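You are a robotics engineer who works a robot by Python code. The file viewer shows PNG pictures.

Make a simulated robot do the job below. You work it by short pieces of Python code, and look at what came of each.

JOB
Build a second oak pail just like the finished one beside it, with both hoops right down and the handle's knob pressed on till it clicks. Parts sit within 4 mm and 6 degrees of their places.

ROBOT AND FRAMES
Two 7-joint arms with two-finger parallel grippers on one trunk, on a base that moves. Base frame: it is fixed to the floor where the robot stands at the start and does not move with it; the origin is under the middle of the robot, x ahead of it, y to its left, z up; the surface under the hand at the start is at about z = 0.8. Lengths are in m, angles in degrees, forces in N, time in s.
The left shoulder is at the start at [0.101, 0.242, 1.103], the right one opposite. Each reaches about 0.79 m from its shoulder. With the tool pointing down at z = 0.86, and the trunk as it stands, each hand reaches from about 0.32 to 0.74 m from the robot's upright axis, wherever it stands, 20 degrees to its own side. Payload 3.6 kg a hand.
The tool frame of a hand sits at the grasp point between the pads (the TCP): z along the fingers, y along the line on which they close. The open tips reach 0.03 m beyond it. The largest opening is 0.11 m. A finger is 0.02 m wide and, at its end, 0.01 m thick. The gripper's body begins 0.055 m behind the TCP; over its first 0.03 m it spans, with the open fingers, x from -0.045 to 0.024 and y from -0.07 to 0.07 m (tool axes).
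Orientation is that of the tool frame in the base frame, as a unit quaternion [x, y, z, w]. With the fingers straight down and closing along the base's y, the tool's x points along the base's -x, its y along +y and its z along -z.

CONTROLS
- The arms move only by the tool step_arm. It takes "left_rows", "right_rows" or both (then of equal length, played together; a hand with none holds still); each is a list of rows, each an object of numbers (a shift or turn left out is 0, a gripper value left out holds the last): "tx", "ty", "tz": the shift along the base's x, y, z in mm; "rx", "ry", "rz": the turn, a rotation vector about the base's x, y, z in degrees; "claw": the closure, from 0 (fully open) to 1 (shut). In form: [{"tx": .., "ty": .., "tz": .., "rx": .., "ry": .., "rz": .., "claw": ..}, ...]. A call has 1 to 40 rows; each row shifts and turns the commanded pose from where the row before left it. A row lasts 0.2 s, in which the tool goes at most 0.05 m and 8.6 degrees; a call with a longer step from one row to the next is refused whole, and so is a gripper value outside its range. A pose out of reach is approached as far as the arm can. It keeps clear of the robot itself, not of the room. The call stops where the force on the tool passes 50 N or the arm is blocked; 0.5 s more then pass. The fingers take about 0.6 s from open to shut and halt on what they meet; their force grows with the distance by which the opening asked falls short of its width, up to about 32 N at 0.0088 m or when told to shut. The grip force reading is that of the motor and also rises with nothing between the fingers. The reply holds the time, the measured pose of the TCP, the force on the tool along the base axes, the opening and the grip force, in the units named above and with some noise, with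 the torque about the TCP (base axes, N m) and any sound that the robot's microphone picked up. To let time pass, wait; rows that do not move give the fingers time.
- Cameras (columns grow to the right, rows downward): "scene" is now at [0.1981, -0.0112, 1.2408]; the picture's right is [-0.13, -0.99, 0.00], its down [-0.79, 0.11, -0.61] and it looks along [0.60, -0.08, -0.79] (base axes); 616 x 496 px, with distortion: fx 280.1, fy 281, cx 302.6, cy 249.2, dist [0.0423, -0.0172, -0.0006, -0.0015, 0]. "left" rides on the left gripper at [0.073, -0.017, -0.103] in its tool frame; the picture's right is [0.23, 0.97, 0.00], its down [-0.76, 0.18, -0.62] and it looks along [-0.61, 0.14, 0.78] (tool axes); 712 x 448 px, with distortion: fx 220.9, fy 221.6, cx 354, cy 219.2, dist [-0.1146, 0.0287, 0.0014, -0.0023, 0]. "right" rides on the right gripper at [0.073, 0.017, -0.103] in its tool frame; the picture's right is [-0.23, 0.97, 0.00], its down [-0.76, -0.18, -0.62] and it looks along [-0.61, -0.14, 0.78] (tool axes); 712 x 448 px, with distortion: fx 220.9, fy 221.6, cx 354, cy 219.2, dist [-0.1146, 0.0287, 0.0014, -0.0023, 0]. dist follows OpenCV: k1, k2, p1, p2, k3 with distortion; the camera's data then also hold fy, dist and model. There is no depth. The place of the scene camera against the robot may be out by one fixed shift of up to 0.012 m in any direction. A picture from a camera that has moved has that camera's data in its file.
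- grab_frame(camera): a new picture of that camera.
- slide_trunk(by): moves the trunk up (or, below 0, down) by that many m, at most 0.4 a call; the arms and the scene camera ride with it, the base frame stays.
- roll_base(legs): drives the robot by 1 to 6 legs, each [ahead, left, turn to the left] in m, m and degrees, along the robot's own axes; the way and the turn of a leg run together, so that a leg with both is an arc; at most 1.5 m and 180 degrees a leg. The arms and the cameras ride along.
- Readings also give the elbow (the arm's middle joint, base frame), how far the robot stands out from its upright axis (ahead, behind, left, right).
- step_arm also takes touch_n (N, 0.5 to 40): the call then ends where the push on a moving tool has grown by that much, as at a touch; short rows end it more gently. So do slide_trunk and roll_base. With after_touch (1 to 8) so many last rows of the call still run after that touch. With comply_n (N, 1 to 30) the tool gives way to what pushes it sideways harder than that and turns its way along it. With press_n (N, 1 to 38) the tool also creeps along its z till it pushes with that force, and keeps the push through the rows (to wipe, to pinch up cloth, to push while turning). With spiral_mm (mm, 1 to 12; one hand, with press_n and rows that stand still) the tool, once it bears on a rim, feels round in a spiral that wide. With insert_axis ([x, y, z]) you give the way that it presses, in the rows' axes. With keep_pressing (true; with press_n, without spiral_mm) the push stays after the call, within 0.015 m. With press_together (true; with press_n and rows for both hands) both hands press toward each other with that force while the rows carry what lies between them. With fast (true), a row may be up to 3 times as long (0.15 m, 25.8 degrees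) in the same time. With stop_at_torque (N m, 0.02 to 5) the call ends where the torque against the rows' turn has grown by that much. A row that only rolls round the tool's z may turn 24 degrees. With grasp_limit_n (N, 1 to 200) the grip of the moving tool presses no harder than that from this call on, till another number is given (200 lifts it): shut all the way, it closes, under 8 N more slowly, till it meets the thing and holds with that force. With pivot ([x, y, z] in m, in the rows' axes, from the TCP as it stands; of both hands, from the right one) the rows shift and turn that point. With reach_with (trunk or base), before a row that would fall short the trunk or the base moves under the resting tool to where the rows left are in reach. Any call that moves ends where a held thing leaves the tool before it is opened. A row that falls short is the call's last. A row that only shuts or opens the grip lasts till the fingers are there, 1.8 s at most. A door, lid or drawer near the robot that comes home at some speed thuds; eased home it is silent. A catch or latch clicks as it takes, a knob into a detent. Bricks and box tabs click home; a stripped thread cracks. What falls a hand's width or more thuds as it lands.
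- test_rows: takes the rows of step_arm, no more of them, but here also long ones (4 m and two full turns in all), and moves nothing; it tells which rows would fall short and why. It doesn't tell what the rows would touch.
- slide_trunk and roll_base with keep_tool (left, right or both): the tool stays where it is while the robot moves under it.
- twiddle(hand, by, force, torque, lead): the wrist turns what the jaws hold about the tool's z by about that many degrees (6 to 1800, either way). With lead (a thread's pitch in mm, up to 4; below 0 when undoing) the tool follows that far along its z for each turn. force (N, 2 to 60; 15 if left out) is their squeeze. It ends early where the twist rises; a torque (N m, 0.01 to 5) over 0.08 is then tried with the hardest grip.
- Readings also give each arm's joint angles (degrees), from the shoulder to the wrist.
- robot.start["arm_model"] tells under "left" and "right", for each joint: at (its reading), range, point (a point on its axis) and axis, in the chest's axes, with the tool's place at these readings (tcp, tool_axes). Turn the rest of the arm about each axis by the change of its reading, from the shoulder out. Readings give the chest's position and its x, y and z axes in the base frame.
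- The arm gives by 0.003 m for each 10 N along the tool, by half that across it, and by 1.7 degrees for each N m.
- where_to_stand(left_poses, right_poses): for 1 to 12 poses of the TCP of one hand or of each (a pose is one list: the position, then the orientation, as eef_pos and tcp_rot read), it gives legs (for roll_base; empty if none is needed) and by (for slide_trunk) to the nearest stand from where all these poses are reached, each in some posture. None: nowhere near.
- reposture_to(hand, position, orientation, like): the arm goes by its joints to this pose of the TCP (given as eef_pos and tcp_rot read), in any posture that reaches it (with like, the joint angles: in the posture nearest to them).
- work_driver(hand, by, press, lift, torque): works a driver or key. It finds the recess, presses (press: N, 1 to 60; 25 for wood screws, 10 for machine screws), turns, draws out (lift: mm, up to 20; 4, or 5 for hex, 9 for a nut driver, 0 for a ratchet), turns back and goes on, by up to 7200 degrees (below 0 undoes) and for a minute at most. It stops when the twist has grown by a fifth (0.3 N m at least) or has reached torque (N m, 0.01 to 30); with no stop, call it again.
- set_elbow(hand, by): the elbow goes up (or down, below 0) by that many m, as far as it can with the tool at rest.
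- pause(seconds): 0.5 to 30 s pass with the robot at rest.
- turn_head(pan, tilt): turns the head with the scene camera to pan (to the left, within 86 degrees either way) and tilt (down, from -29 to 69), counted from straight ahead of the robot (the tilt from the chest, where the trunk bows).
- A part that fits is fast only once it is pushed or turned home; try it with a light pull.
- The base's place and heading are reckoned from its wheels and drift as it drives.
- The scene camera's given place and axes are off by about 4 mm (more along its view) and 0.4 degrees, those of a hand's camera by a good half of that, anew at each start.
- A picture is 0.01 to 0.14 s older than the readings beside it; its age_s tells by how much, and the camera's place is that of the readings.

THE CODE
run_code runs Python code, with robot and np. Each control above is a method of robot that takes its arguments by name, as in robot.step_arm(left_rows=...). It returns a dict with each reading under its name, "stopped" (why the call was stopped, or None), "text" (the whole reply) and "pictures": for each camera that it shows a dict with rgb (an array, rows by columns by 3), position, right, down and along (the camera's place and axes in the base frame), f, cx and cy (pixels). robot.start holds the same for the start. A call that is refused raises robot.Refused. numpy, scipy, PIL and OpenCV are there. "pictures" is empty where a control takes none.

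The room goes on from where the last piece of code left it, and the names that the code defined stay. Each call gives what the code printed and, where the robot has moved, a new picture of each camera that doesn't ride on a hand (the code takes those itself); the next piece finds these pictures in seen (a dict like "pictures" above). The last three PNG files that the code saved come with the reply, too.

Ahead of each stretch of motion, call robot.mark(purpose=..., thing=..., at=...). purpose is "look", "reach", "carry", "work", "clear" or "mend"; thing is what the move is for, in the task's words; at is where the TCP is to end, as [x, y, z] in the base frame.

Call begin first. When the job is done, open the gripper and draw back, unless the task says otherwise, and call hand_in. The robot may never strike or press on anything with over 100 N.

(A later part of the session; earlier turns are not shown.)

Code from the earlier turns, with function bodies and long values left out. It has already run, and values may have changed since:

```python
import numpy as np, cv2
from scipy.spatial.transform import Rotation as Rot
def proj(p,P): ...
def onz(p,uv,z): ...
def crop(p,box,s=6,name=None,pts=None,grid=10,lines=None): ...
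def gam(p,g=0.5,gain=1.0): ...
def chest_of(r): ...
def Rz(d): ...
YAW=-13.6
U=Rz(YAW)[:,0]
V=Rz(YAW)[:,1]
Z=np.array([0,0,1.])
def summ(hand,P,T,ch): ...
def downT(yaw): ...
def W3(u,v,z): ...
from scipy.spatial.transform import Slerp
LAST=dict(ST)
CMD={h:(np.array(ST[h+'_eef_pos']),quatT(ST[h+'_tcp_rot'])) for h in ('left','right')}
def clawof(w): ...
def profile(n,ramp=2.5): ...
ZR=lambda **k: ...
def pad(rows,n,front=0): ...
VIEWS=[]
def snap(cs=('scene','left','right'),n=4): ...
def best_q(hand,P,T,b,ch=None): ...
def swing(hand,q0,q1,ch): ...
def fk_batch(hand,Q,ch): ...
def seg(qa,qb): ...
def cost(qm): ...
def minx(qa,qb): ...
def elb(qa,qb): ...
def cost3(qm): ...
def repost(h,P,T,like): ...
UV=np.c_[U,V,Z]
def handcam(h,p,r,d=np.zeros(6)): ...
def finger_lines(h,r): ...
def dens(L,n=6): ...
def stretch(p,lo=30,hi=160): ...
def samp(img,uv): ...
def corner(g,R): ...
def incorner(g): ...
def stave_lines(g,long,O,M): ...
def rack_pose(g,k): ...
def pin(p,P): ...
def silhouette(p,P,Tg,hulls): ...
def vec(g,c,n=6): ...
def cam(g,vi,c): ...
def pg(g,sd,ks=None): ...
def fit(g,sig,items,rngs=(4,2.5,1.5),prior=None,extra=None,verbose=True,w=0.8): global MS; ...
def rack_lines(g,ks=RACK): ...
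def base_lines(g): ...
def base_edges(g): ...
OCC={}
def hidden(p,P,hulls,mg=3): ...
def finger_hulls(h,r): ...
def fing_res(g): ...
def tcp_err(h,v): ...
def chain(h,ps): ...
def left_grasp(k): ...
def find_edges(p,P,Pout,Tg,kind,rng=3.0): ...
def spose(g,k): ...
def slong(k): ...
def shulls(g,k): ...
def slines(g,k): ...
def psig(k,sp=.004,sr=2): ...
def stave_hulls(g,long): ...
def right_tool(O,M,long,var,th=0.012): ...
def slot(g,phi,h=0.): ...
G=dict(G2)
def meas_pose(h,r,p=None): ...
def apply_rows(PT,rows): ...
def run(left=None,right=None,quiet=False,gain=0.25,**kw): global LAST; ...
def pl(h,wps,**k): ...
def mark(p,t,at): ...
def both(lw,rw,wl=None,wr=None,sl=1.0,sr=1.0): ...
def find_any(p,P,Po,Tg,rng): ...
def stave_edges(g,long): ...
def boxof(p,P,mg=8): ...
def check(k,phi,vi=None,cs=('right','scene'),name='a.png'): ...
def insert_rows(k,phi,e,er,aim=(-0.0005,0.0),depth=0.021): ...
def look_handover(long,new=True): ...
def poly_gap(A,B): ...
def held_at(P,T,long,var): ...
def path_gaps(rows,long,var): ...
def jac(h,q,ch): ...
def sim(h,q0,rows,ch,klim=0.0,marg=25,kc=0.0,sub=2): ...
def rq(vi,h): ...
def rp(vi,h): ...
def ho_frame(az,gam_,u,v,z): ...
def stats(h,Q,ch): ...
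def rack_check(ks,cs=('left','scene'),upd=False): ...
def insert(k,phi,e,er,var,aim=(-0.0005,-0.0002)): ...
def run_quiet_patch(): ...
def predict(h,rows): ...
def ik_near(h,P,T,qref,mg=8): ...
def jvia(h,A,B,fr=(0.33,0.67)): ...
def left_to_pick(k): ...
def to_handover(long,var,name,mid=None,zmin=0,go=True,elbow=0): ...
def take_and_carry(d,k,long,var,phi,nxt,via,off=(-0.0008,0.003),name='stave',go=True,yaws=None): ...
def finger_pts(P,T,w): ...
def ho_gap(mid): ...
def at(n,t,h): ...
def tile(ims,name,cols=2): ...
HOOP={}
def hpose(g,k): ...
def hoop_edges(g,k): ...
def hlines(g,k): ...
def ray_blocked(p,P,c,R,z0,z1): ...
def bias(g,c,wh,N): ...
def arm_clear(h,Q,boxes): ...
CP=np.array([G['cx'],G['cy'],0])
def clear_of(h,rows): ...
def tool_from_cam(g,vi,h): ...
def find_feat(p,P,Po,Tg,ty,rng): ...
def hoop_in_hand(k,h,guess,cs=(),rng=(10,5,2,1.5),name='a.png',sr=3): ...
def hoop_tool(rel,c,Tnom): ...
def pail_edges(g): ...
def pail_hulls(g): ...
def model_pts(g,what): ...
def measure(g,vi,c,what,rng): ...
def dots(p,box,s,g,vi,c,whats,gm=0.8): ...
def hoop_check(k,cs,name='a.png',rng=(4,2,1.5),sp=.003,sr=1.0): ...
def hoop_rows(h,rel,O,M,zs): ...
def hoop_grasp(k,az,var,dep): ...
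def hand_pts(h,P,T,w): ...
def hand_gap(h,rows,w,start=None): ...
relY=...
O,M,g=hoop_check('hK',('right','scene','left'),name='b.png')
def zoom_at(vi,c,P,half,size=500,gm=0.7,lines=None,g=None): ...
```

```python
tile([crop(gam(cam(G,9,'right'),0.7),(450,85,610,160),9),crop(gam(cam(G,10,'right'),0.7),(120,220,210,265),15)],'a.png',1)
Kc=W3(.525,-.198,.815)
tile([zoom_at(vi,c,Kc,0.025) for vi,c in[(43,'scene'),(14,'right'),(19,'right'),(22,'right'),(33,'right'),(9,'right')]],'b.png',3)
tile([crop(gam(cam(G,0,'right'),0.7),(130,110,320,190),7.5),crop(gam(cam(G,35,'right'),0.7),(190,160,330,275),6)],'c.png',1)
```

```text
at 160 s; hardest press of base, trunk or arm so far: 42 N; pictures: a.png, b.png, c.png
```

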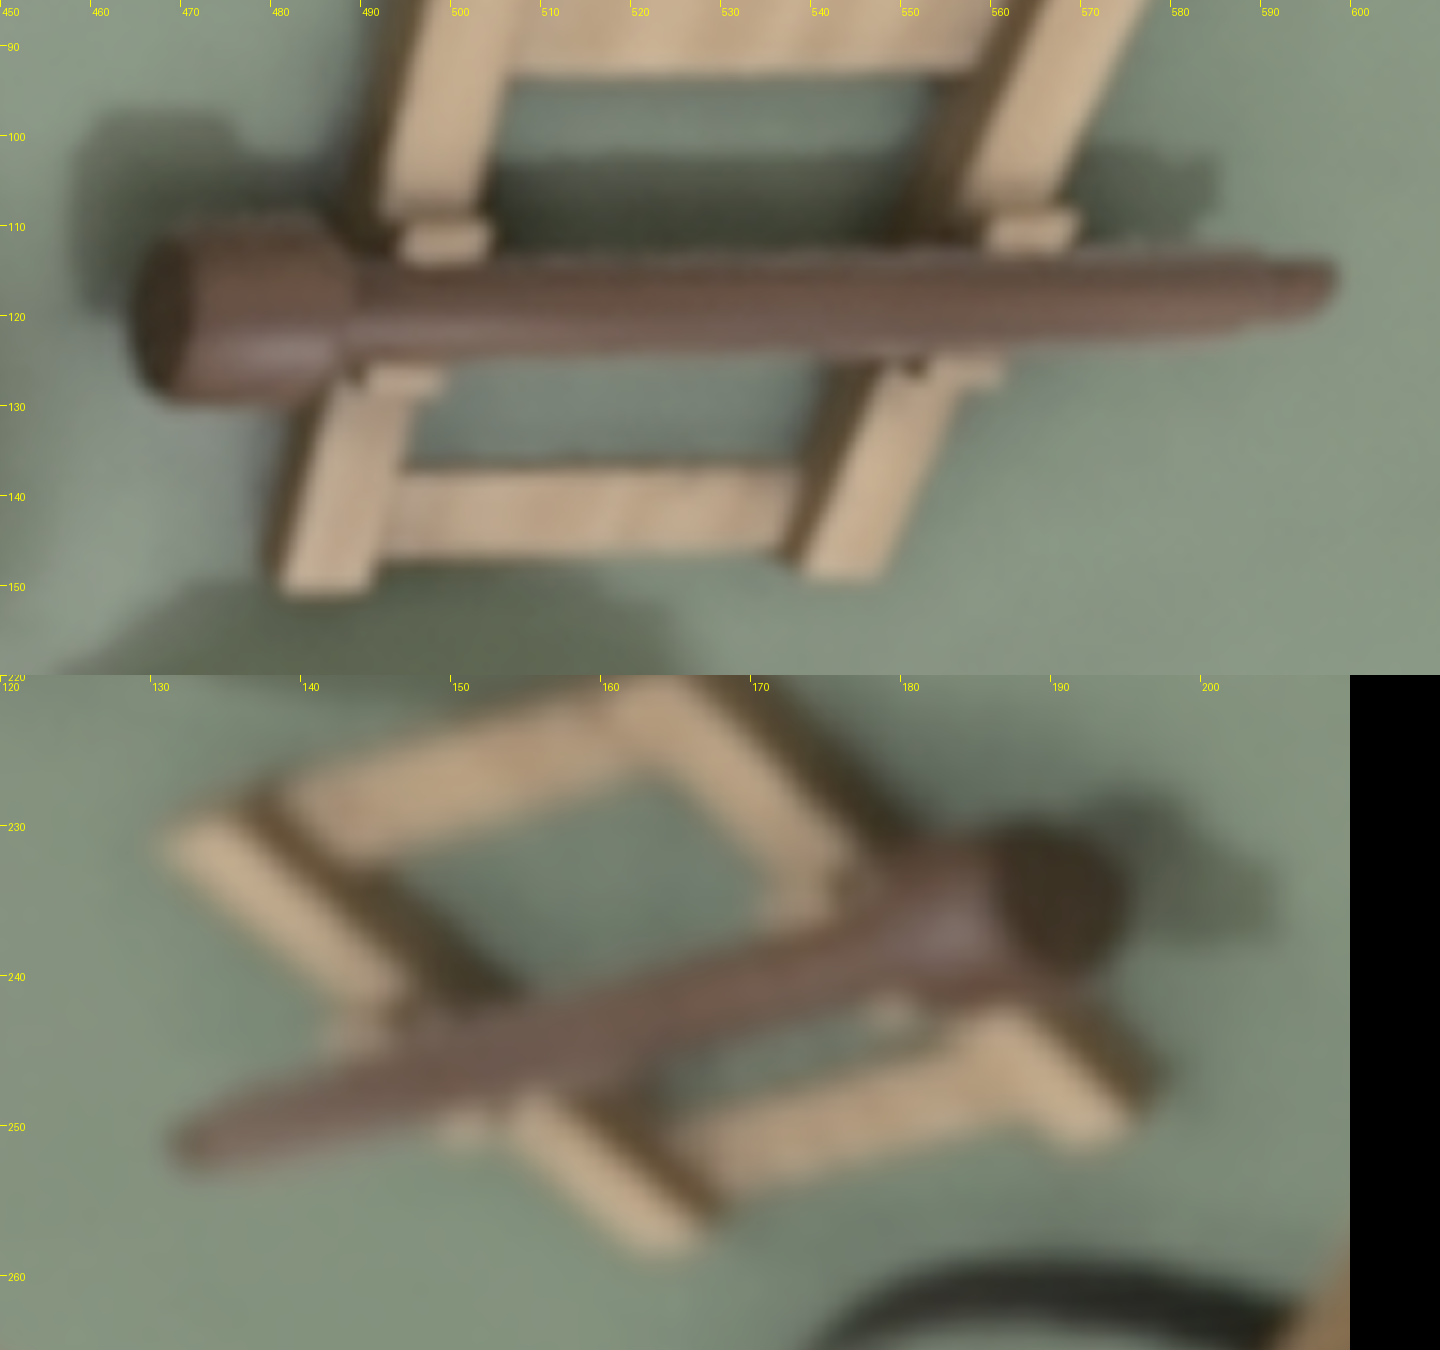

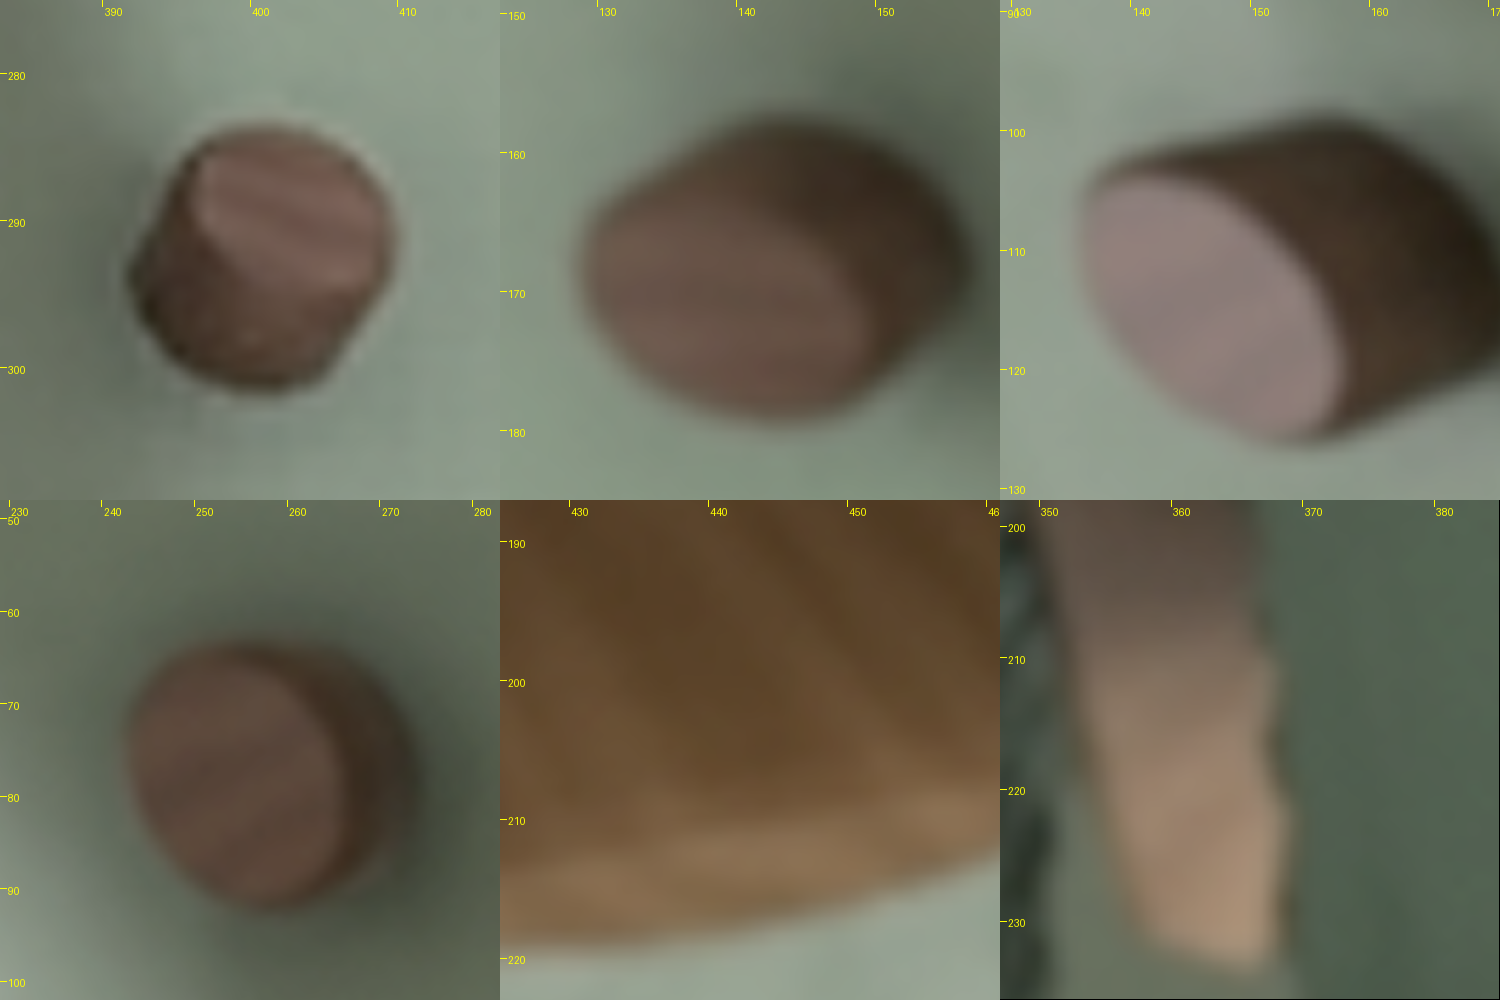

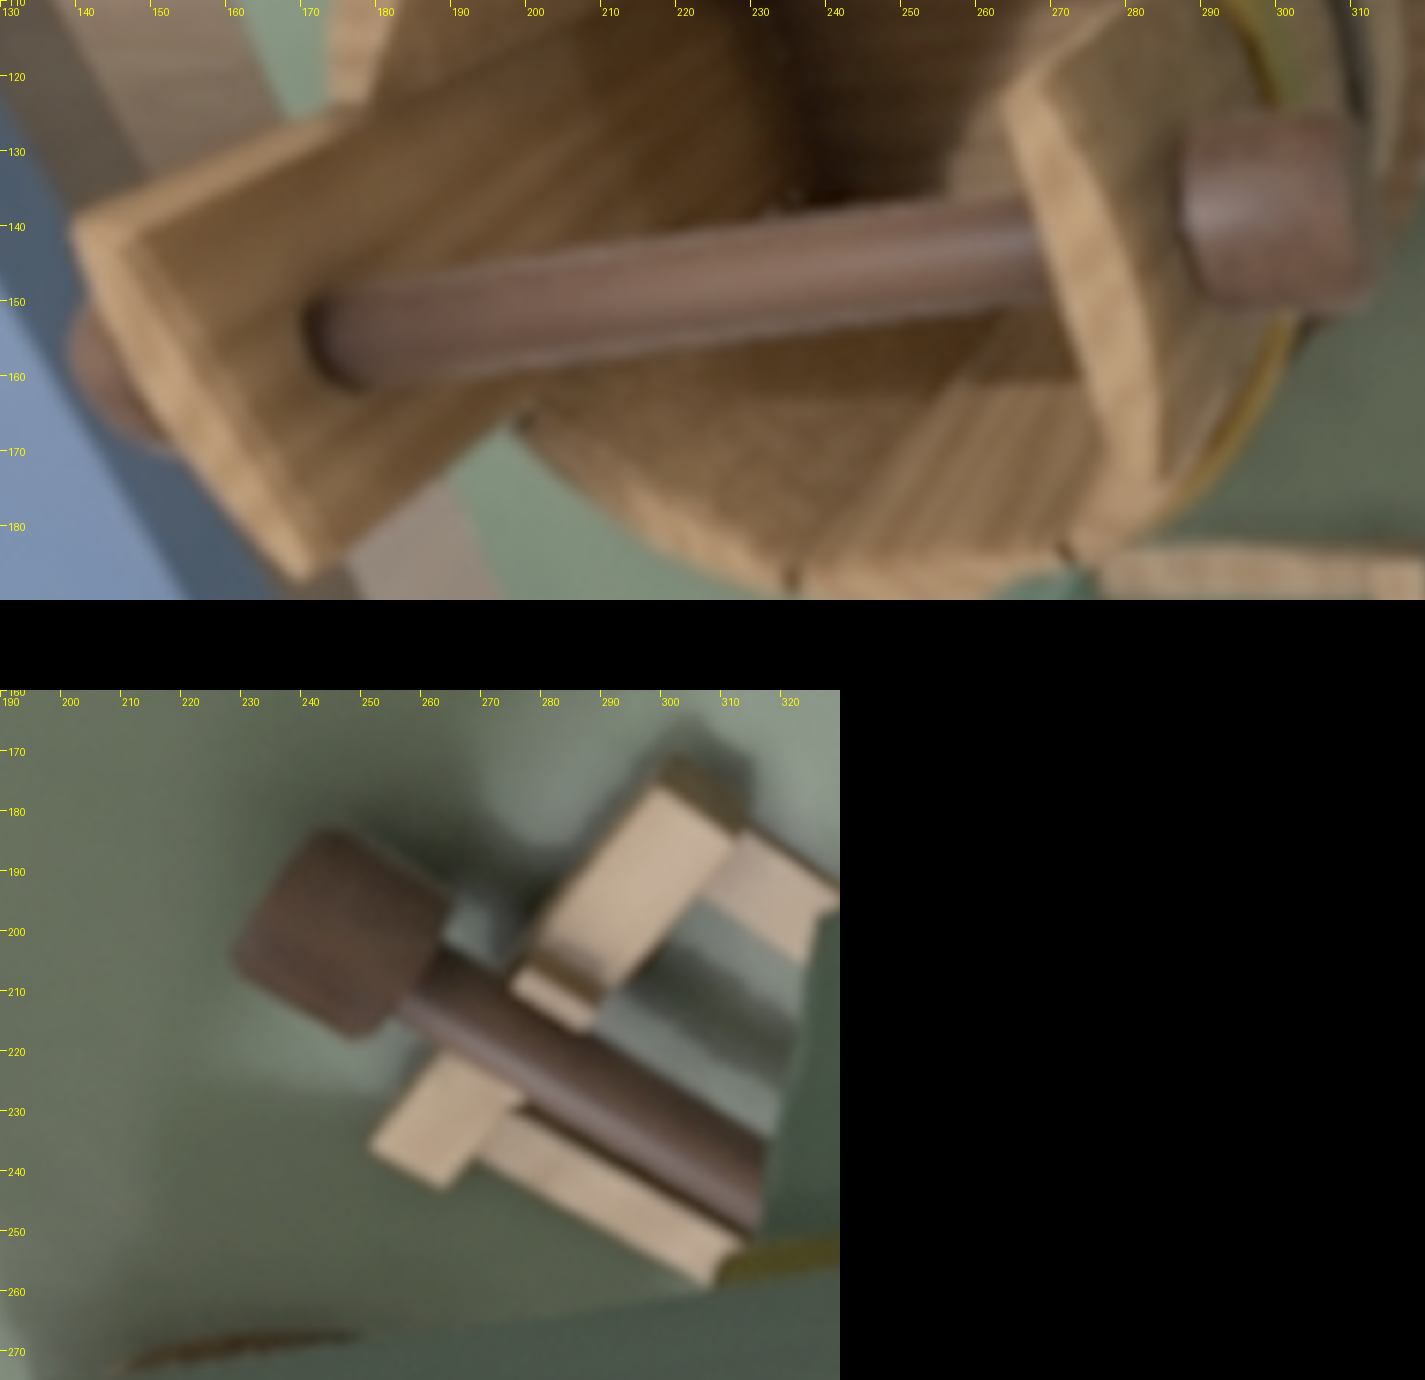

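```python
LATHE={}  # name -> (type, origin, axes with z along the part)
NL=36
def lsegs(g,ty):
    if ty=='H': return [(g['Hr'],0,g['Hl'],4),(g['Rr'],g['Hl'],g['Hl']+g['Rl'],22),(g['Tr'],g['Hl']+g['Rl'],g['Hl']+g['Rl']+g['Tl'],3)]
    return [(g[ty+'r'],0,g[ty+'l'],5)]
def lpose(g,k):
    ty,O,M=LATHE[k]; d=vec(g,k); return O+M@d[:3],M@Rot.from_rotvec(d[3:]).as_matrix()
_a=np.linspace(0,2*np.pi,NL,endpoint=False); _n=np.c_[np.cos(_a),np.sin(_a),0*_a]; _t=np.c_[-_n[:,1],_n[:,0],0*_a]
def lathe_edges(g,k):
    O,M=lpose(g,k); P=[];T=[]
    for R,a,b,m in lsegs(g,LATHE[k][0]):
        for s in np.linspace(a,b,m+2)[1:-1]: P.append(_n*R+Z*s); T.append(np.tile(Z,(NL,1)))
        for s in (a,b): P.append(_n*R+Z*s); T.append(_t)
    return O+np.vstack(P)@M.T,np.vstack(T)@M.T
def lhulls(g,k):
    O,M=lpose(g,k); return [O+np.r_[_n*R+Z*a,_n*R+Z*b]@M.T for R,a,b,m in lsegs(g,LATHE[k][0])]
def llines(g,k): return [np.r_[q,q[:1]] for H in lhulls(g,k) for q in (H[:NL],H[NL:])]
measure_6=measure; model_pts_6=model_pts
def model_pts(g,what): return lathe_edges(g,what)[0] if what in LATHE else model_pts_6(g,what)
def in_front(p,P,hulls):
    """points whose line of sight passes through one of the convex hulls"""
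    from scipy.spatial import ConvexHull
    m=np.zeros(len(P),bool); d=p['position']-P
    for H in hulls:
        E=ConvexHull(H).equations; a=P@E[:,:3].T+E[:,3]-0.0012; b=d@E[:,:3].T
        with np.errstate(divide='ignore',invalid='ignore'): t=-a/b
        m|=np.maximum(np.where(b<0,t,-9).max(1),0)<np.minimum(np.where(b>0,t,9).min(1),1)
    return m
def measure(g,vi,c,what,rng):
    if what not in LATHE: return measure_6(g,vi,c,what,rng)
    p=cam(g,vi,c); P,T=lathe_edges(g,what); m,Po=silhouette(p,P,T,lhulls(g,what)); ok=np.zeros(len(P),bool); uv=np.zeros((len(P),2)); n=uv.copy()
    if m.any():
        o,u_,n_=find_feat(p,P[m],Po[m],T[m],'D',rng); img=p['rgb'].astype(float); co=samp(img,proj(p,P[m])+(rng+1.5)*n_)
        bright=co[:,0]>1.03*co[:,1]; o2,u2,_=find_edges(p,P[m],Po[m],T[m],'dl',rng); u_[bright]=u2[bright]; o=np.where(bright,o2&(co[:,1]>95),o)
        ok[m],uv[m],n[m]=o,u_,n_
    occ=sum([finger_hulls(h,VIEWS[vi]['r']) for h in('left','right')],[])+OCC.get(what,[])
    return ok&~in_front(p,P,occ),uv,n
def bias(g,c,wh,N):
    b=np.full(N,g.get('bw'+c,0.))
    if wh=='base': b[:168]=g.get('bl'+c,0.)
    if wh in HOOP: b[:]=g.get('b'+HOOP[wh][0],0.)
    if wh in LATHE: b[:]=0
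    return b
def axesz(z):
    z=np.array(z)/np.linalg.norm(z); x=np.cross(Z,z) if abs(z[2])<0.9 else U-z*(z@U); x=x/np.linalg.norm(x); return np.c_[x,np.cross(z,x),z]
G.update(Hr=0.012,Hl=0.024,Rr=0.006,Rl=0.145,Tr=0.0045,Tl=0.012,Nr=0.013,Nl=0.022,Fr=0.012,Fl=0.022)
LATHE['han']=('H',W3(0.675,-0.333,0.822),axesz(-V)); LATHE['kn']=('N',W3(0.525,-0.198,G['zt']),axesz(Z))
aF=Rz(83)[:,0]; LATHE['fk']=('F',np.r_[HOOP['fY'][1][:2],0.973]+0.072*aF,axesz(aF))
sg={k:.003 for k in('Hr','Hl','Rr','Rl','Tr','Tl','Nr','Nl')}; sg.update(psig('han',.005,2)); sg.pop('han5'); sg.update(kn0=.004,kn1=.004,kn2=.0005)
it=[(vi,c,'han') for vi,c in[(9,'right'),(8,'right'),(10,'right'),(3,'scene'),(2,'scene'),(6,'left'),(35,'right')]]+[(vi,c,'kn') for vi,c in[(3,'scene'),(0,'left'),(14,'right'),(19,'right'),(22,'right'),(10,'right')]]
for vi,c,_ in it:
    if c=='right' and f'v{vi}{c}0' not in G: sg.update({f'v{vi}{c}{i}':.001 for i in range(3)})
g,sd=fit(G,sg,it,(5,3,1.5),w=0.6); pg(g,sd,[k for k in sd if k[0]!='v'])
for k in ('Hr','Hl','Rr','Rl','Tr','Tl','Nr','Nl'): G[k]=g[k]
for k in ('han','kn'): LATHE[k]=(LATHE[k][0],)+lpose(g,k); print(k,LATHE[k][1]@UV,LATHE[k][2][:,2]@UV)
g9={k:v for k,v in g.items() if not k.startswith(('han','kn'))}
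im1=dots(cam(g,9,'right'),(450,95,610,145),9,g9,9,'right',('han',))
sg={'Fr':.002,'Fl':.004,'fk0':.004,'fk1':.004,'fk2':.004}
g,sd=fit(G,sg,[(0,'right','fk'),(3,'right','fk'),(2,'right','fk'),(3,'scene','fk')],(5,3,1.5),w=0.6); pg(g,sd)
tile([im1,crop(gam(cam(g,0,'right'),0.7),(260,110,330,165),9,lines=llines(g,'fk')),crop(gam(cam(g,3,'scene'),0.7),(540,215,610,270),9,lines=llines(g,'fk'))],'a.png',1)
```

```text
cost 118.6 {(9, 'right'): (141, 0.38), (8, 'right'): (143, 0.41), (10, 'right'): (218, 0.32), (3, 'scene'): (238, 0.26), (2, 'scene'): (187, 0.34), (6, 'left'): (122, 0.5), (35, 'right'): (43, 0.33), (0, 'left'): (59, 0.17), (14, 'right'): (60, 0.19), (19, 'right'): (54, 0.26), (22, 'right'): (50, 0.31)}
Hr 12.3±0.1; Hl 21.1±0.3; Rr 6.6±0.1; Rl 142.8±0.5; Tr 4.6±0.1; Tl 11.4±0.4; Nr 12.4±0.1; Nl 18.7±0.3; han0 1.1±0.2; han1 -2.4±0.3; han2 3.8±0.3; han3 2.2±1.6; han4 -3.8±0.9; kn0 1.2±0.2; kn1 -2.1±0.3; kn2 -0.4±0.4
han [ 0.6761 -0.3368  0.8196] [-0.0038 -1.     -0.0022]
kn [ 0.5262 -0.2001  0.8017] [0. 0. 1.]
cost 2.0 {(0, 'right'): (6, 0.83)}
Fr 12.3±1.8; Fl 23.3±2.9; fk0 -0.4±2.2; fk1 -0.1±3.8; fk2 1.3±2.9
at 160 s; hardest press of base, trunk or arm so far: 42 N; pictures: a.png
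```

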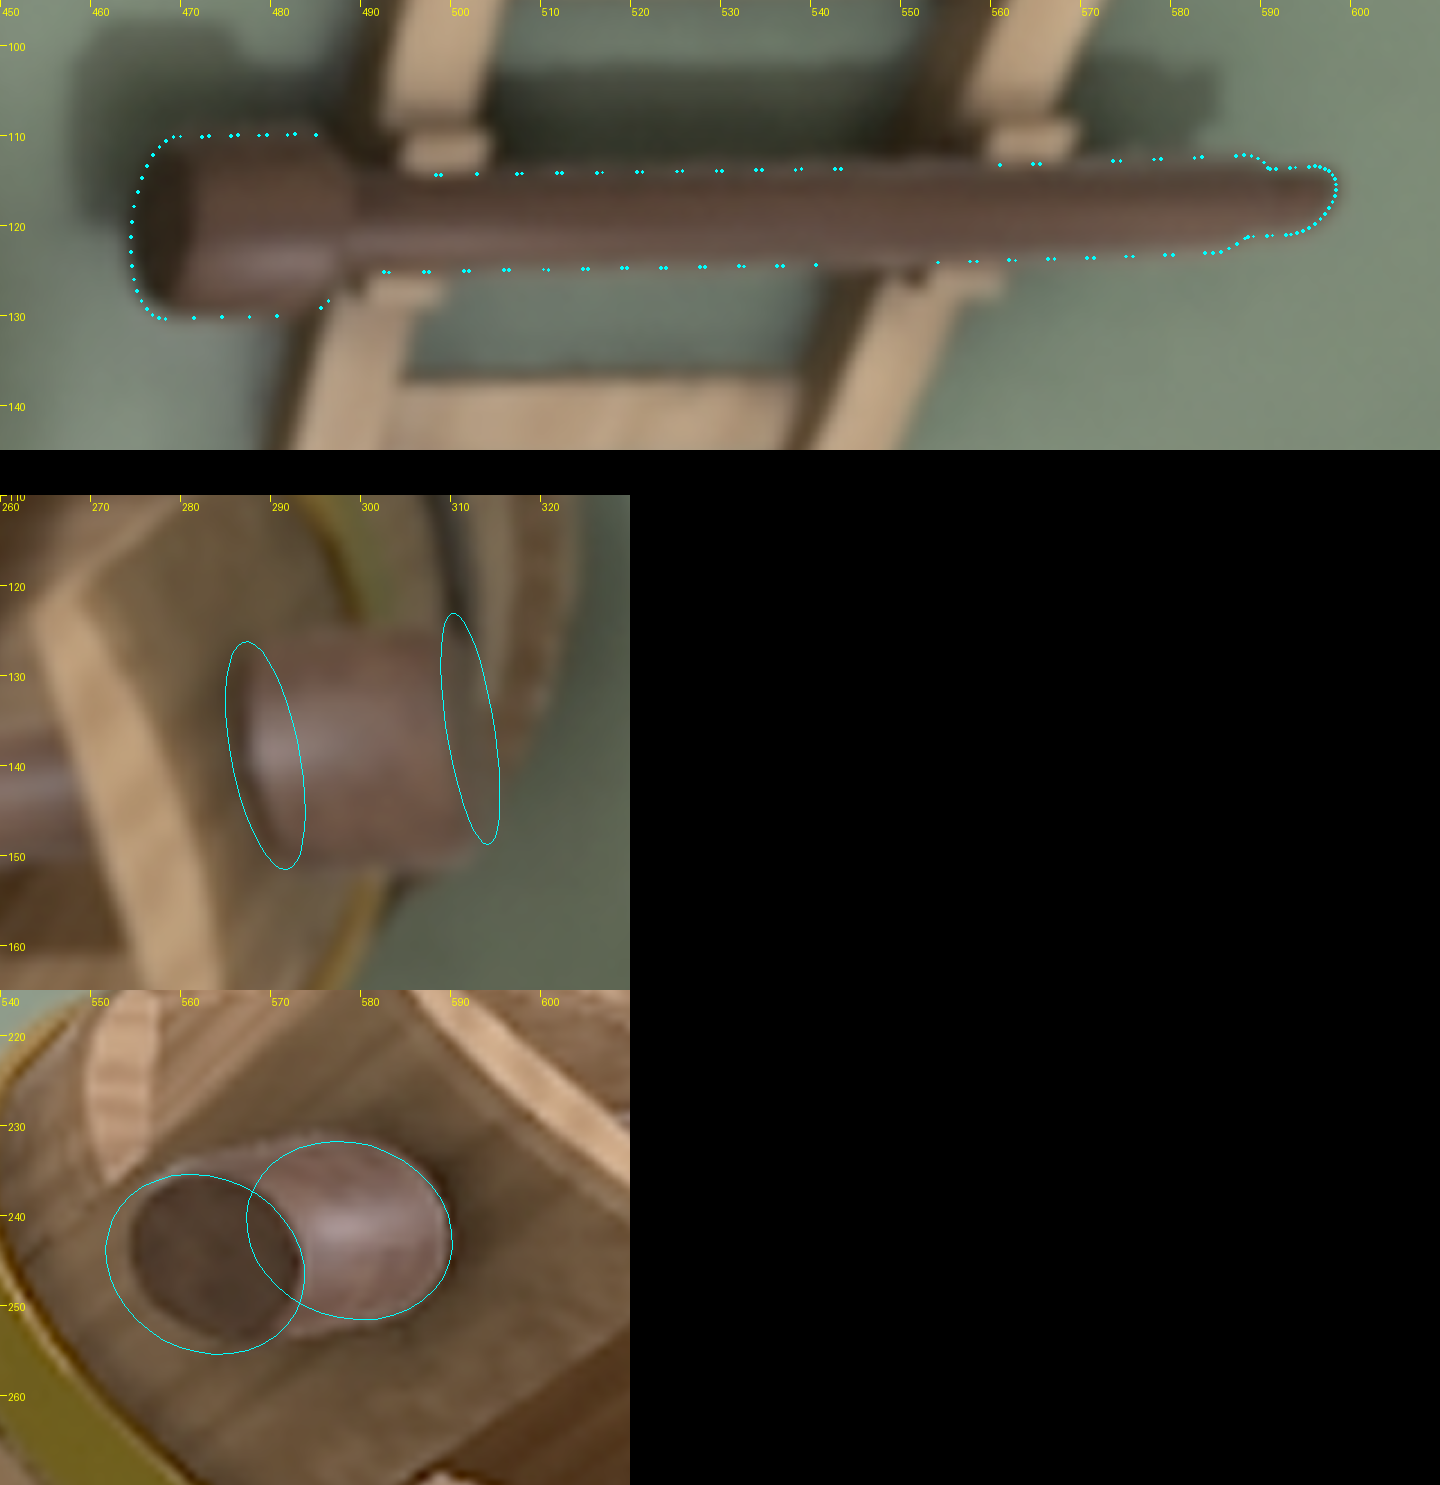

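```python
vi=43; sg={'ptop':.0007,'pR':.0005}
for c in ('right','scene','left'): sg.update(psig(f'v{vi}{c}',*((.0015,.15) if c!='scene' else (.0008,.08))))
g43,sd=fit(G,sg,[(vi,c,'pail') for c in('right','scene','left')],(3,1.5),w=0.6)
ME=Rz(np.degrees(G['cyaw'])+90); NE,TE=ME[:,0],ME[:,1]   # NE: out of the left ear, TE: toward the robot
def hole(s,t,z,r=0.0075): return CP+s*NE+t*TE+z*Z+r*(np.r_[_n,_n[:1]]@np.array([TE,Z,NE]))
ZH=0.972
ims=[zoom_at(vi,c,CP+s*NE+ZH*Z,0.012,gm=0.8,lines=[hole(s,0,ZH)],g=g43) for c,s in(('left',.0697),('right',.0582),('scene',.0697),('scene',-.0582),('left',-.0582))]
tile(ims,'a.png',3)
ch=chest_of(LAST); KN=LATHE['kn'][1]
def knob_tool(face,k,w,al):
    a=np.radians(al); z=k*np.cos(a)-w*np.sin(a); x=k*np.sin(a)+w*np.cos(a); T=np.c_[x,np.cross(z,x),z]
    low=face-0.003*k+w*0.007   # lowest corner of the finger tip
    return low-T@np.array([0.01,0,0.03]),T
for al in (20,30):
    for az in (110,125,140,160): P,T=knob_tool(KN,-Z,Rz(YAW+az)[:,0],al); print(al,az,summ('right',P,T,ch))
    P,T=knob_tool(CP-0.072*NE+ZH*Z,NE,Z,al); print(al,'press',summ('right',P,T,ch))
for c in (-90,90):
    print(c,summ('right',W3(0.676,-0.346,0.84),downT(YAW+c),ch))
    for s in (0.245,0.082): print(c,summ('right',CP+s*NE+0.99*Z,downT(YAW+c+8.7),ch))
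```

```text
cost 20.4 {(43, 'right'): (46, 0.4), (43, 'scene'): (70, 0.31), (43, 'left'): (64, 0.35)}
20 110  | m16 psi104[96,140] [ 104   39 -108  128 -147  116  -58]     | m16 psi84[80,124] [  81   41  -84  128  121 -146 -149]     
20 125  | m12 psi104[96,140] [ 104   41 -109  132 -151  113  -69]     | m9 psi76[76,88] [  71   42  -74  132  120 -155 -159]       
20 140  | m8 psi104[68,136] [ 105   44 -111  136 -154  109  -80]      | m4 psi128[112,136] [ 127   32 -136  136   90  -82  168]    
20 160  | m5 psi60[56,132] [  48   43  -50  139  154  153 -158]       | m5 psi60[56,132] [  48   43  -50  139  103 -153  151]      
20 press  | m51 psi56[8,124] [  75   44  -46   66  -85  113 -116]       | m17 psi116[20,124] [ 118   45 -130   66 -146  -96  100]    
30 110  | m17 psi116[104,148] [ 112   28 -120  127 -145  116  -49]    | m17 psi96[92,148] [  93   34 -100  127  124 -146 -138]     
30 125  | m11 psi116[-12,144] [ 112   31 -121  133 -152  114  -58]    | m11 psi92[-12,144] [  88   38  -96  133  116 -149 -151]    
30 140  | m6 psi-12[-16,140] [ 11 -16 -17 138  75 148 146]            | m6 psi-12[-16,84] [  11  -16  -17  138   16 -148   86]     
30 160  | --                                                          | --                                                         
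30 press  | m54 psi64[16,124] [  83   47  -57   69  -85  109 -112]      | m10 psi120[28,124] [ 126   44 -137   69 -153  -90  100]    
-90  | m45 psi96[-52,124] [ 103   54 -102   85 -117   93   94]     | m51 psi76[-52,124] [  81   53  -69   85  113 -112  -24]    
-90  | m12 psi108[76,160] [ 115  -11  -92   59 -115  113  114]     | m12 psi108[60,140] [ 115  -11  -92   59  139 -113    8]    
-90  | m40 psi100[76,160] [ 114   17  -90   83 -119  115  109]     | m27 psi88[68,148] [ 106   16  -79   83  137 -128   13]     
90  | m45 psi96[-52,124] [ 103   54 -102   85 -117   93  -86]     | m27 psi108[-52,124] [ 115   51 -120   85  123  -82  144]   
90  | m12 psi108[76,160] [ 115  -11  -92   59 -115  113  -66]     | m10 psi84[60,100] [ 104  -13  -73   59  130 -133 -160]     
90  | m40 psi100[76,160] [ 114   17  -90   83 -119  115  -71]     | m15 psi72[68,148] [  96   13  -64   83  140 -149 -153]
at 160 s; hardest press of base, trunk or arm so far: 42 N; pictures: a.png
```

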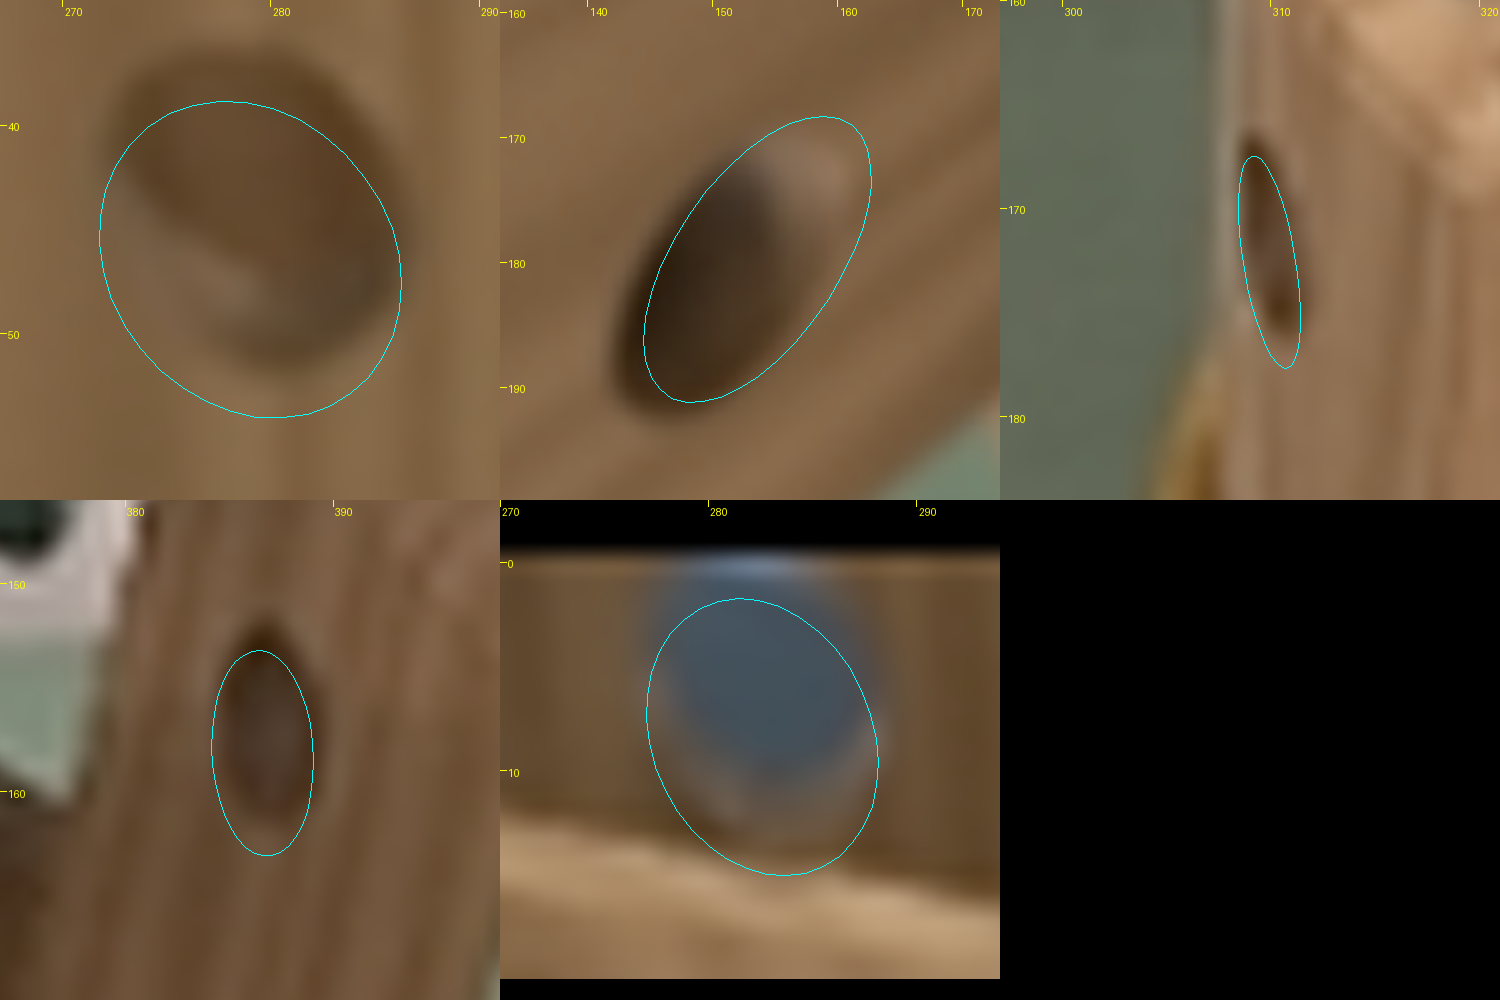

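```python
from PIL import Image
v=VIEWS[-1]
Image.fromarray(v['scene']['rgb'].astype(np.uint8)).resize((1232,992),Image.BICUBIC).save('a.png')
Image.fromarray(v['left']['rgb'].astype(np.uint8)).resize((1068,672),Image.BICUBIC).save('b.png')
Image.fromarray(v['right']['rgb'].astype(np.uint8)).resize((1068,672),Image.BICUBIC).save('c.png')
```

```text
at 160 s; hardest press of base, trunk or arm so far: 42 N; pictures: a.png, b.png, c.png
```

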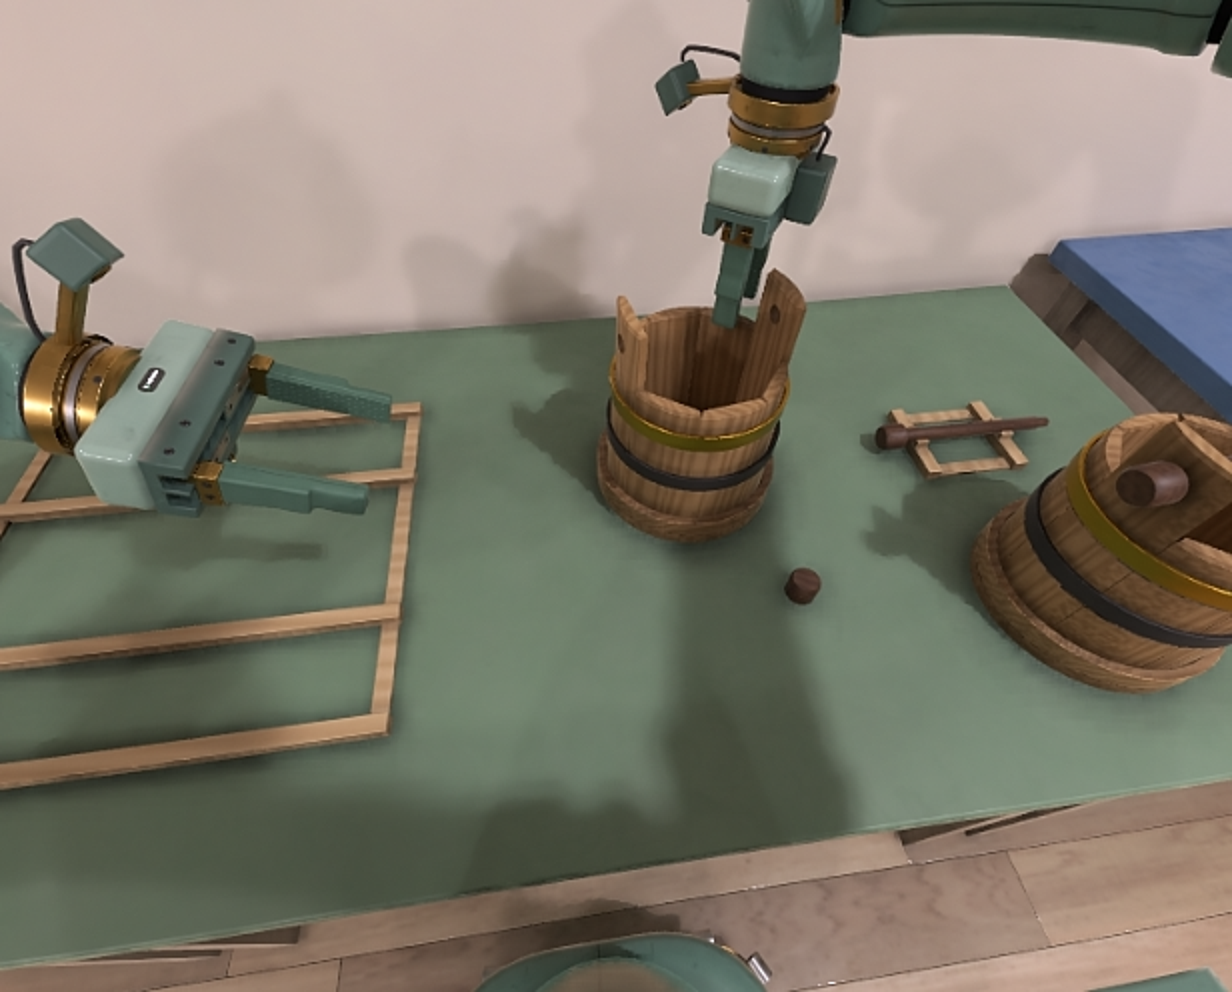

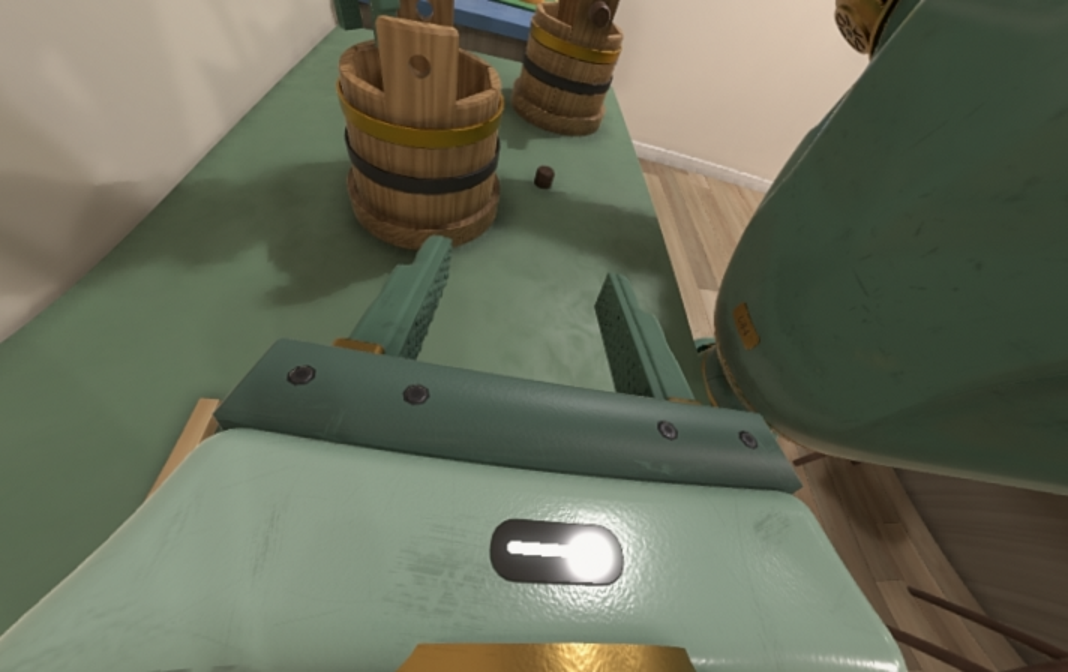

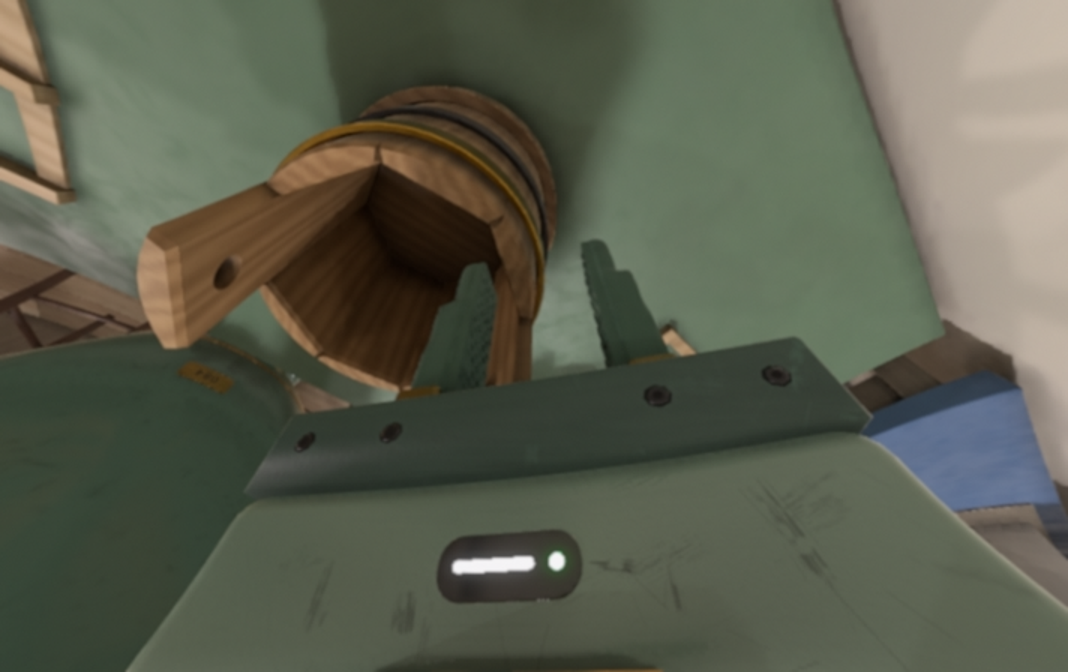

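```python
ZH=0.9743
_,OH,MH=LATHE['han']; ah=MH[:,2]
print('handle axis az (table)',np.degrees(np.arctan2(ah@V,ah@U)), {k:round(G[k]*1000,1) for k in('Hr','Hl','Rr','Rl','Tr','Tl','Nr','Nl')})
TG=downT(np.degrees(np.arctan2(-ah[1],-ah[0])))
PG=OH+0.0085*ah; PG[2]=0.842
P0,T0=CMD['right']
def Tm(f): return Slerp([0,1],Rot.from_matrix([T0,TG]))(f).as_matrix()
hov=PG+Z*0.05
rows=pl('right',[(W3(0.740,-0.177,1.015),Tm(0.03)),(W3(0.735,-0.23,1.04),Tm(0.3)),(W3(0.695,-0.325,0.99),Tm(0.8)),(hov+Z*0.035,TG),(hov,TG)],w=0.05,claw_at=4)
print(len(rows)); clear_of('right',rows); hand_gap('right',rows,0.04)
print(robot.test_rows(right_rows=rows)['text'][:300])
```

```text
handle axis az (table) -90.22017371358527 {'Hr': np.float64(12.3), 'Hl': np.float64(21.1), 'Rr': np.float64(6.6), 'Rl': np.float64(142.8), 'Tr': np.float64(4.6), 'Tl': np.float64(11.4), 'Nr': np.float64(12.4), 'Nl': np.float64(18.7)}
10
 predict right: lowest elbow [ 0.421 -0.458  1.162] lowest wrist 1.083 margin 22 (j3) end [ 125   50 -125   87 -100   86  -85]
  clearance (finished ears, finished body, new pail, table) [0.07  0.078 0.048 0.149]
  hand to (pail, other hand) mm [(15, 239), (11, 255), (12, 298), (38, 324), (74, 336), (87, 345), (63, 348), (40, 347), (37, 345), (37, 345)]
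every row is in reach
at 160 s; hardest press of base, trunk or arm so far: 42 N; pictures: scene
```

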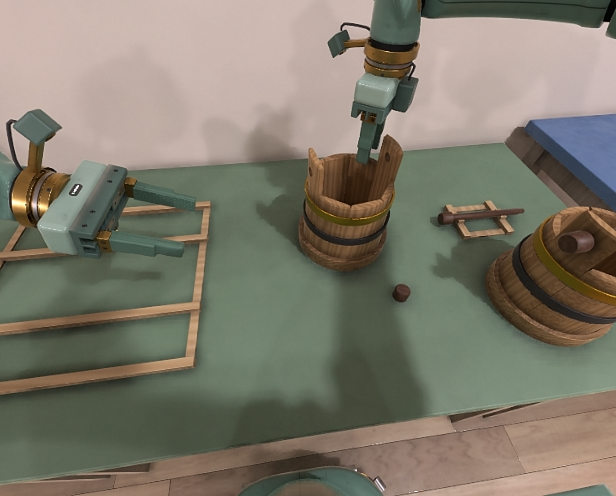

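```python
rows=pl('right',[(W3(0.744,-0.176,1.02),Tm(0.03)),(W3(0.74,-0.225,1.045),Tm(0.25)),(W3(0.695,-0.325,0.99),Tm(0.8)),(hov+Z*0.035,TG),(hov,TG)],w=0.05,claw_at=4,n=11)
hand_gap('right',rows,0.04)
mark('reach','handle',PG); r=run(right=rows); v=snap(); vi=len(VIEWS)-1
ims=[zoom_at(vi,'right',OH+0.03*ah,0.06,lines=llines(G,'han')),zoom_at(vi,'scene',OH+0.07*ah,0.09,lines=llines(G,'han'))]
tile(ims,'a.png',2); Image.fromarray(v['right']['rgb'].astype(np.uint8)).save('b.png')
```

```text
hand to (pail, other hand) mm [(14, 238), (17, 253), (12, 285), (26, 321), (54, 333), (85, 340), (82, 346), (59, 348), (39, 347), (37, 345), (37, 345)]
t 162.5 rows 11 stopped: None
 right uvz [ 0.6769 -0.3467  0.8928] err [ 0.7 -1.4  0.8] [0.12 0.06 0.18] F [-0.1  0.4  0.4] Tq [ 0.    0.   -0.03] w 0.0504 gf 0.1 q [ 125   50 -126   87 -100   86  -86]
at 162 s; hardest press of base, trunk or arm so far: 42 N; pictures: scene, a.png, b.png
```

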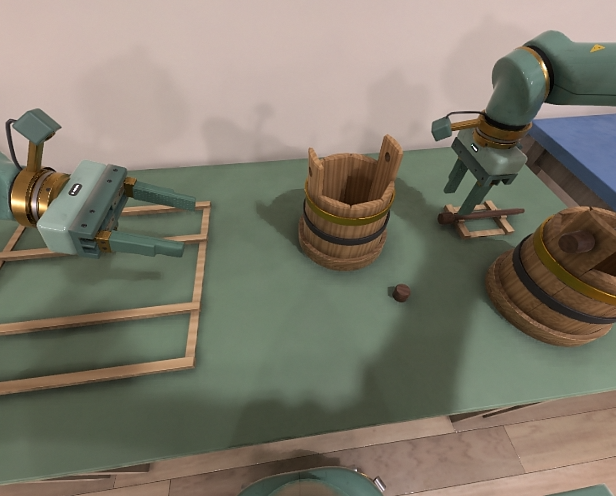

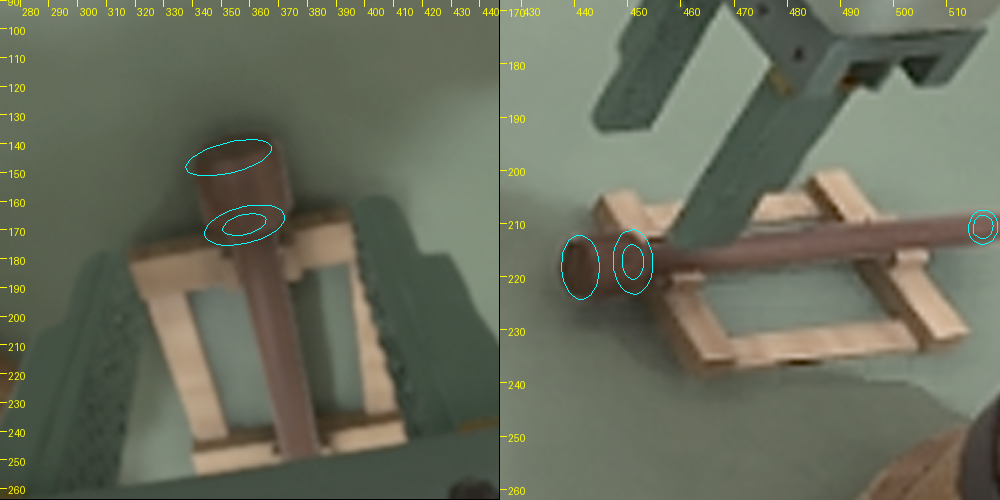

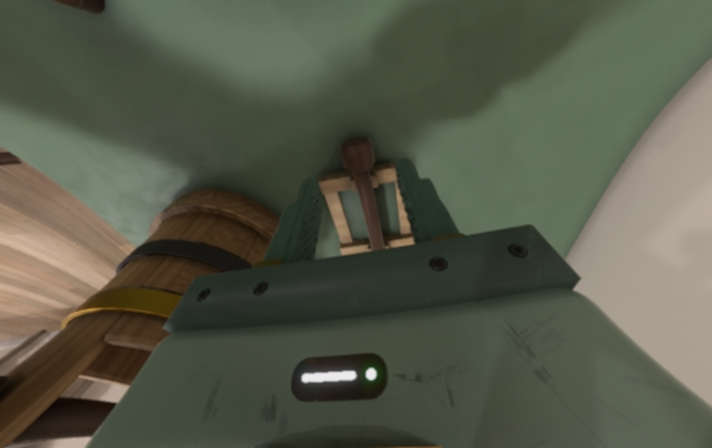

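```python
OCC['han']=[]
sg={**psig(f'v{vi}right',.002,.15),**psig('han',.001,0.7)}; sg.pop('han5')
g,sd=fit(G,sg,[(vi,'right','han'),(vi,'scene','han')],(5,3,1.5),w=0.6); pg(g,sd)
Pt,Tt=tool_from_cam(g,vi,'right'); O,M=lpose(g,'han')
print('origin in tool',np.round((O-Pt)@Tt*1000,1),'axis in tool',np.round(M[:,2]@Tt,4))
p=cam(g,vi,'right'); ps=cam(g,vi,'scene')
tile([dots(p,(310,125,420,260),6,g,vi,'right',('han',),0.7),dots(ps,(425,185,535,250),6,g,vi,'scene',('han',),0.7)],'a.png',2)
for px in [(318,179),(396,163)]: print(np.round(onz(p,px,0.815)@UV,4))
```

```text
cost 22.2 {(44, 'right'): (62, 0.45), (44, 'scene'): (155, 0.32)}
v44right0 -1.7±0.7; v44right1 -0.7±0.8; v44right2 0.2±1.5; v44right3 -0.3±2.5; v44right4 0.5±2.6; v44right5 0.8±2.3; han0 0.1±0.5; han1 -0.5±0.6; han2 -0.3±0.6; han3 -3.2±3.3; han4 -1.4±2.6
origin in tool [11.7  0.5 73.4] axis in tool [-1.     -0.0056 -0.0021]
[[ 0.6363 -0.3639  0.815 ]]
[[ 0.7075 -0.3637  0.815 ]]
at 162 s; hardest press of base, trunk or arm so far: 42 N; pictures: a.png
```

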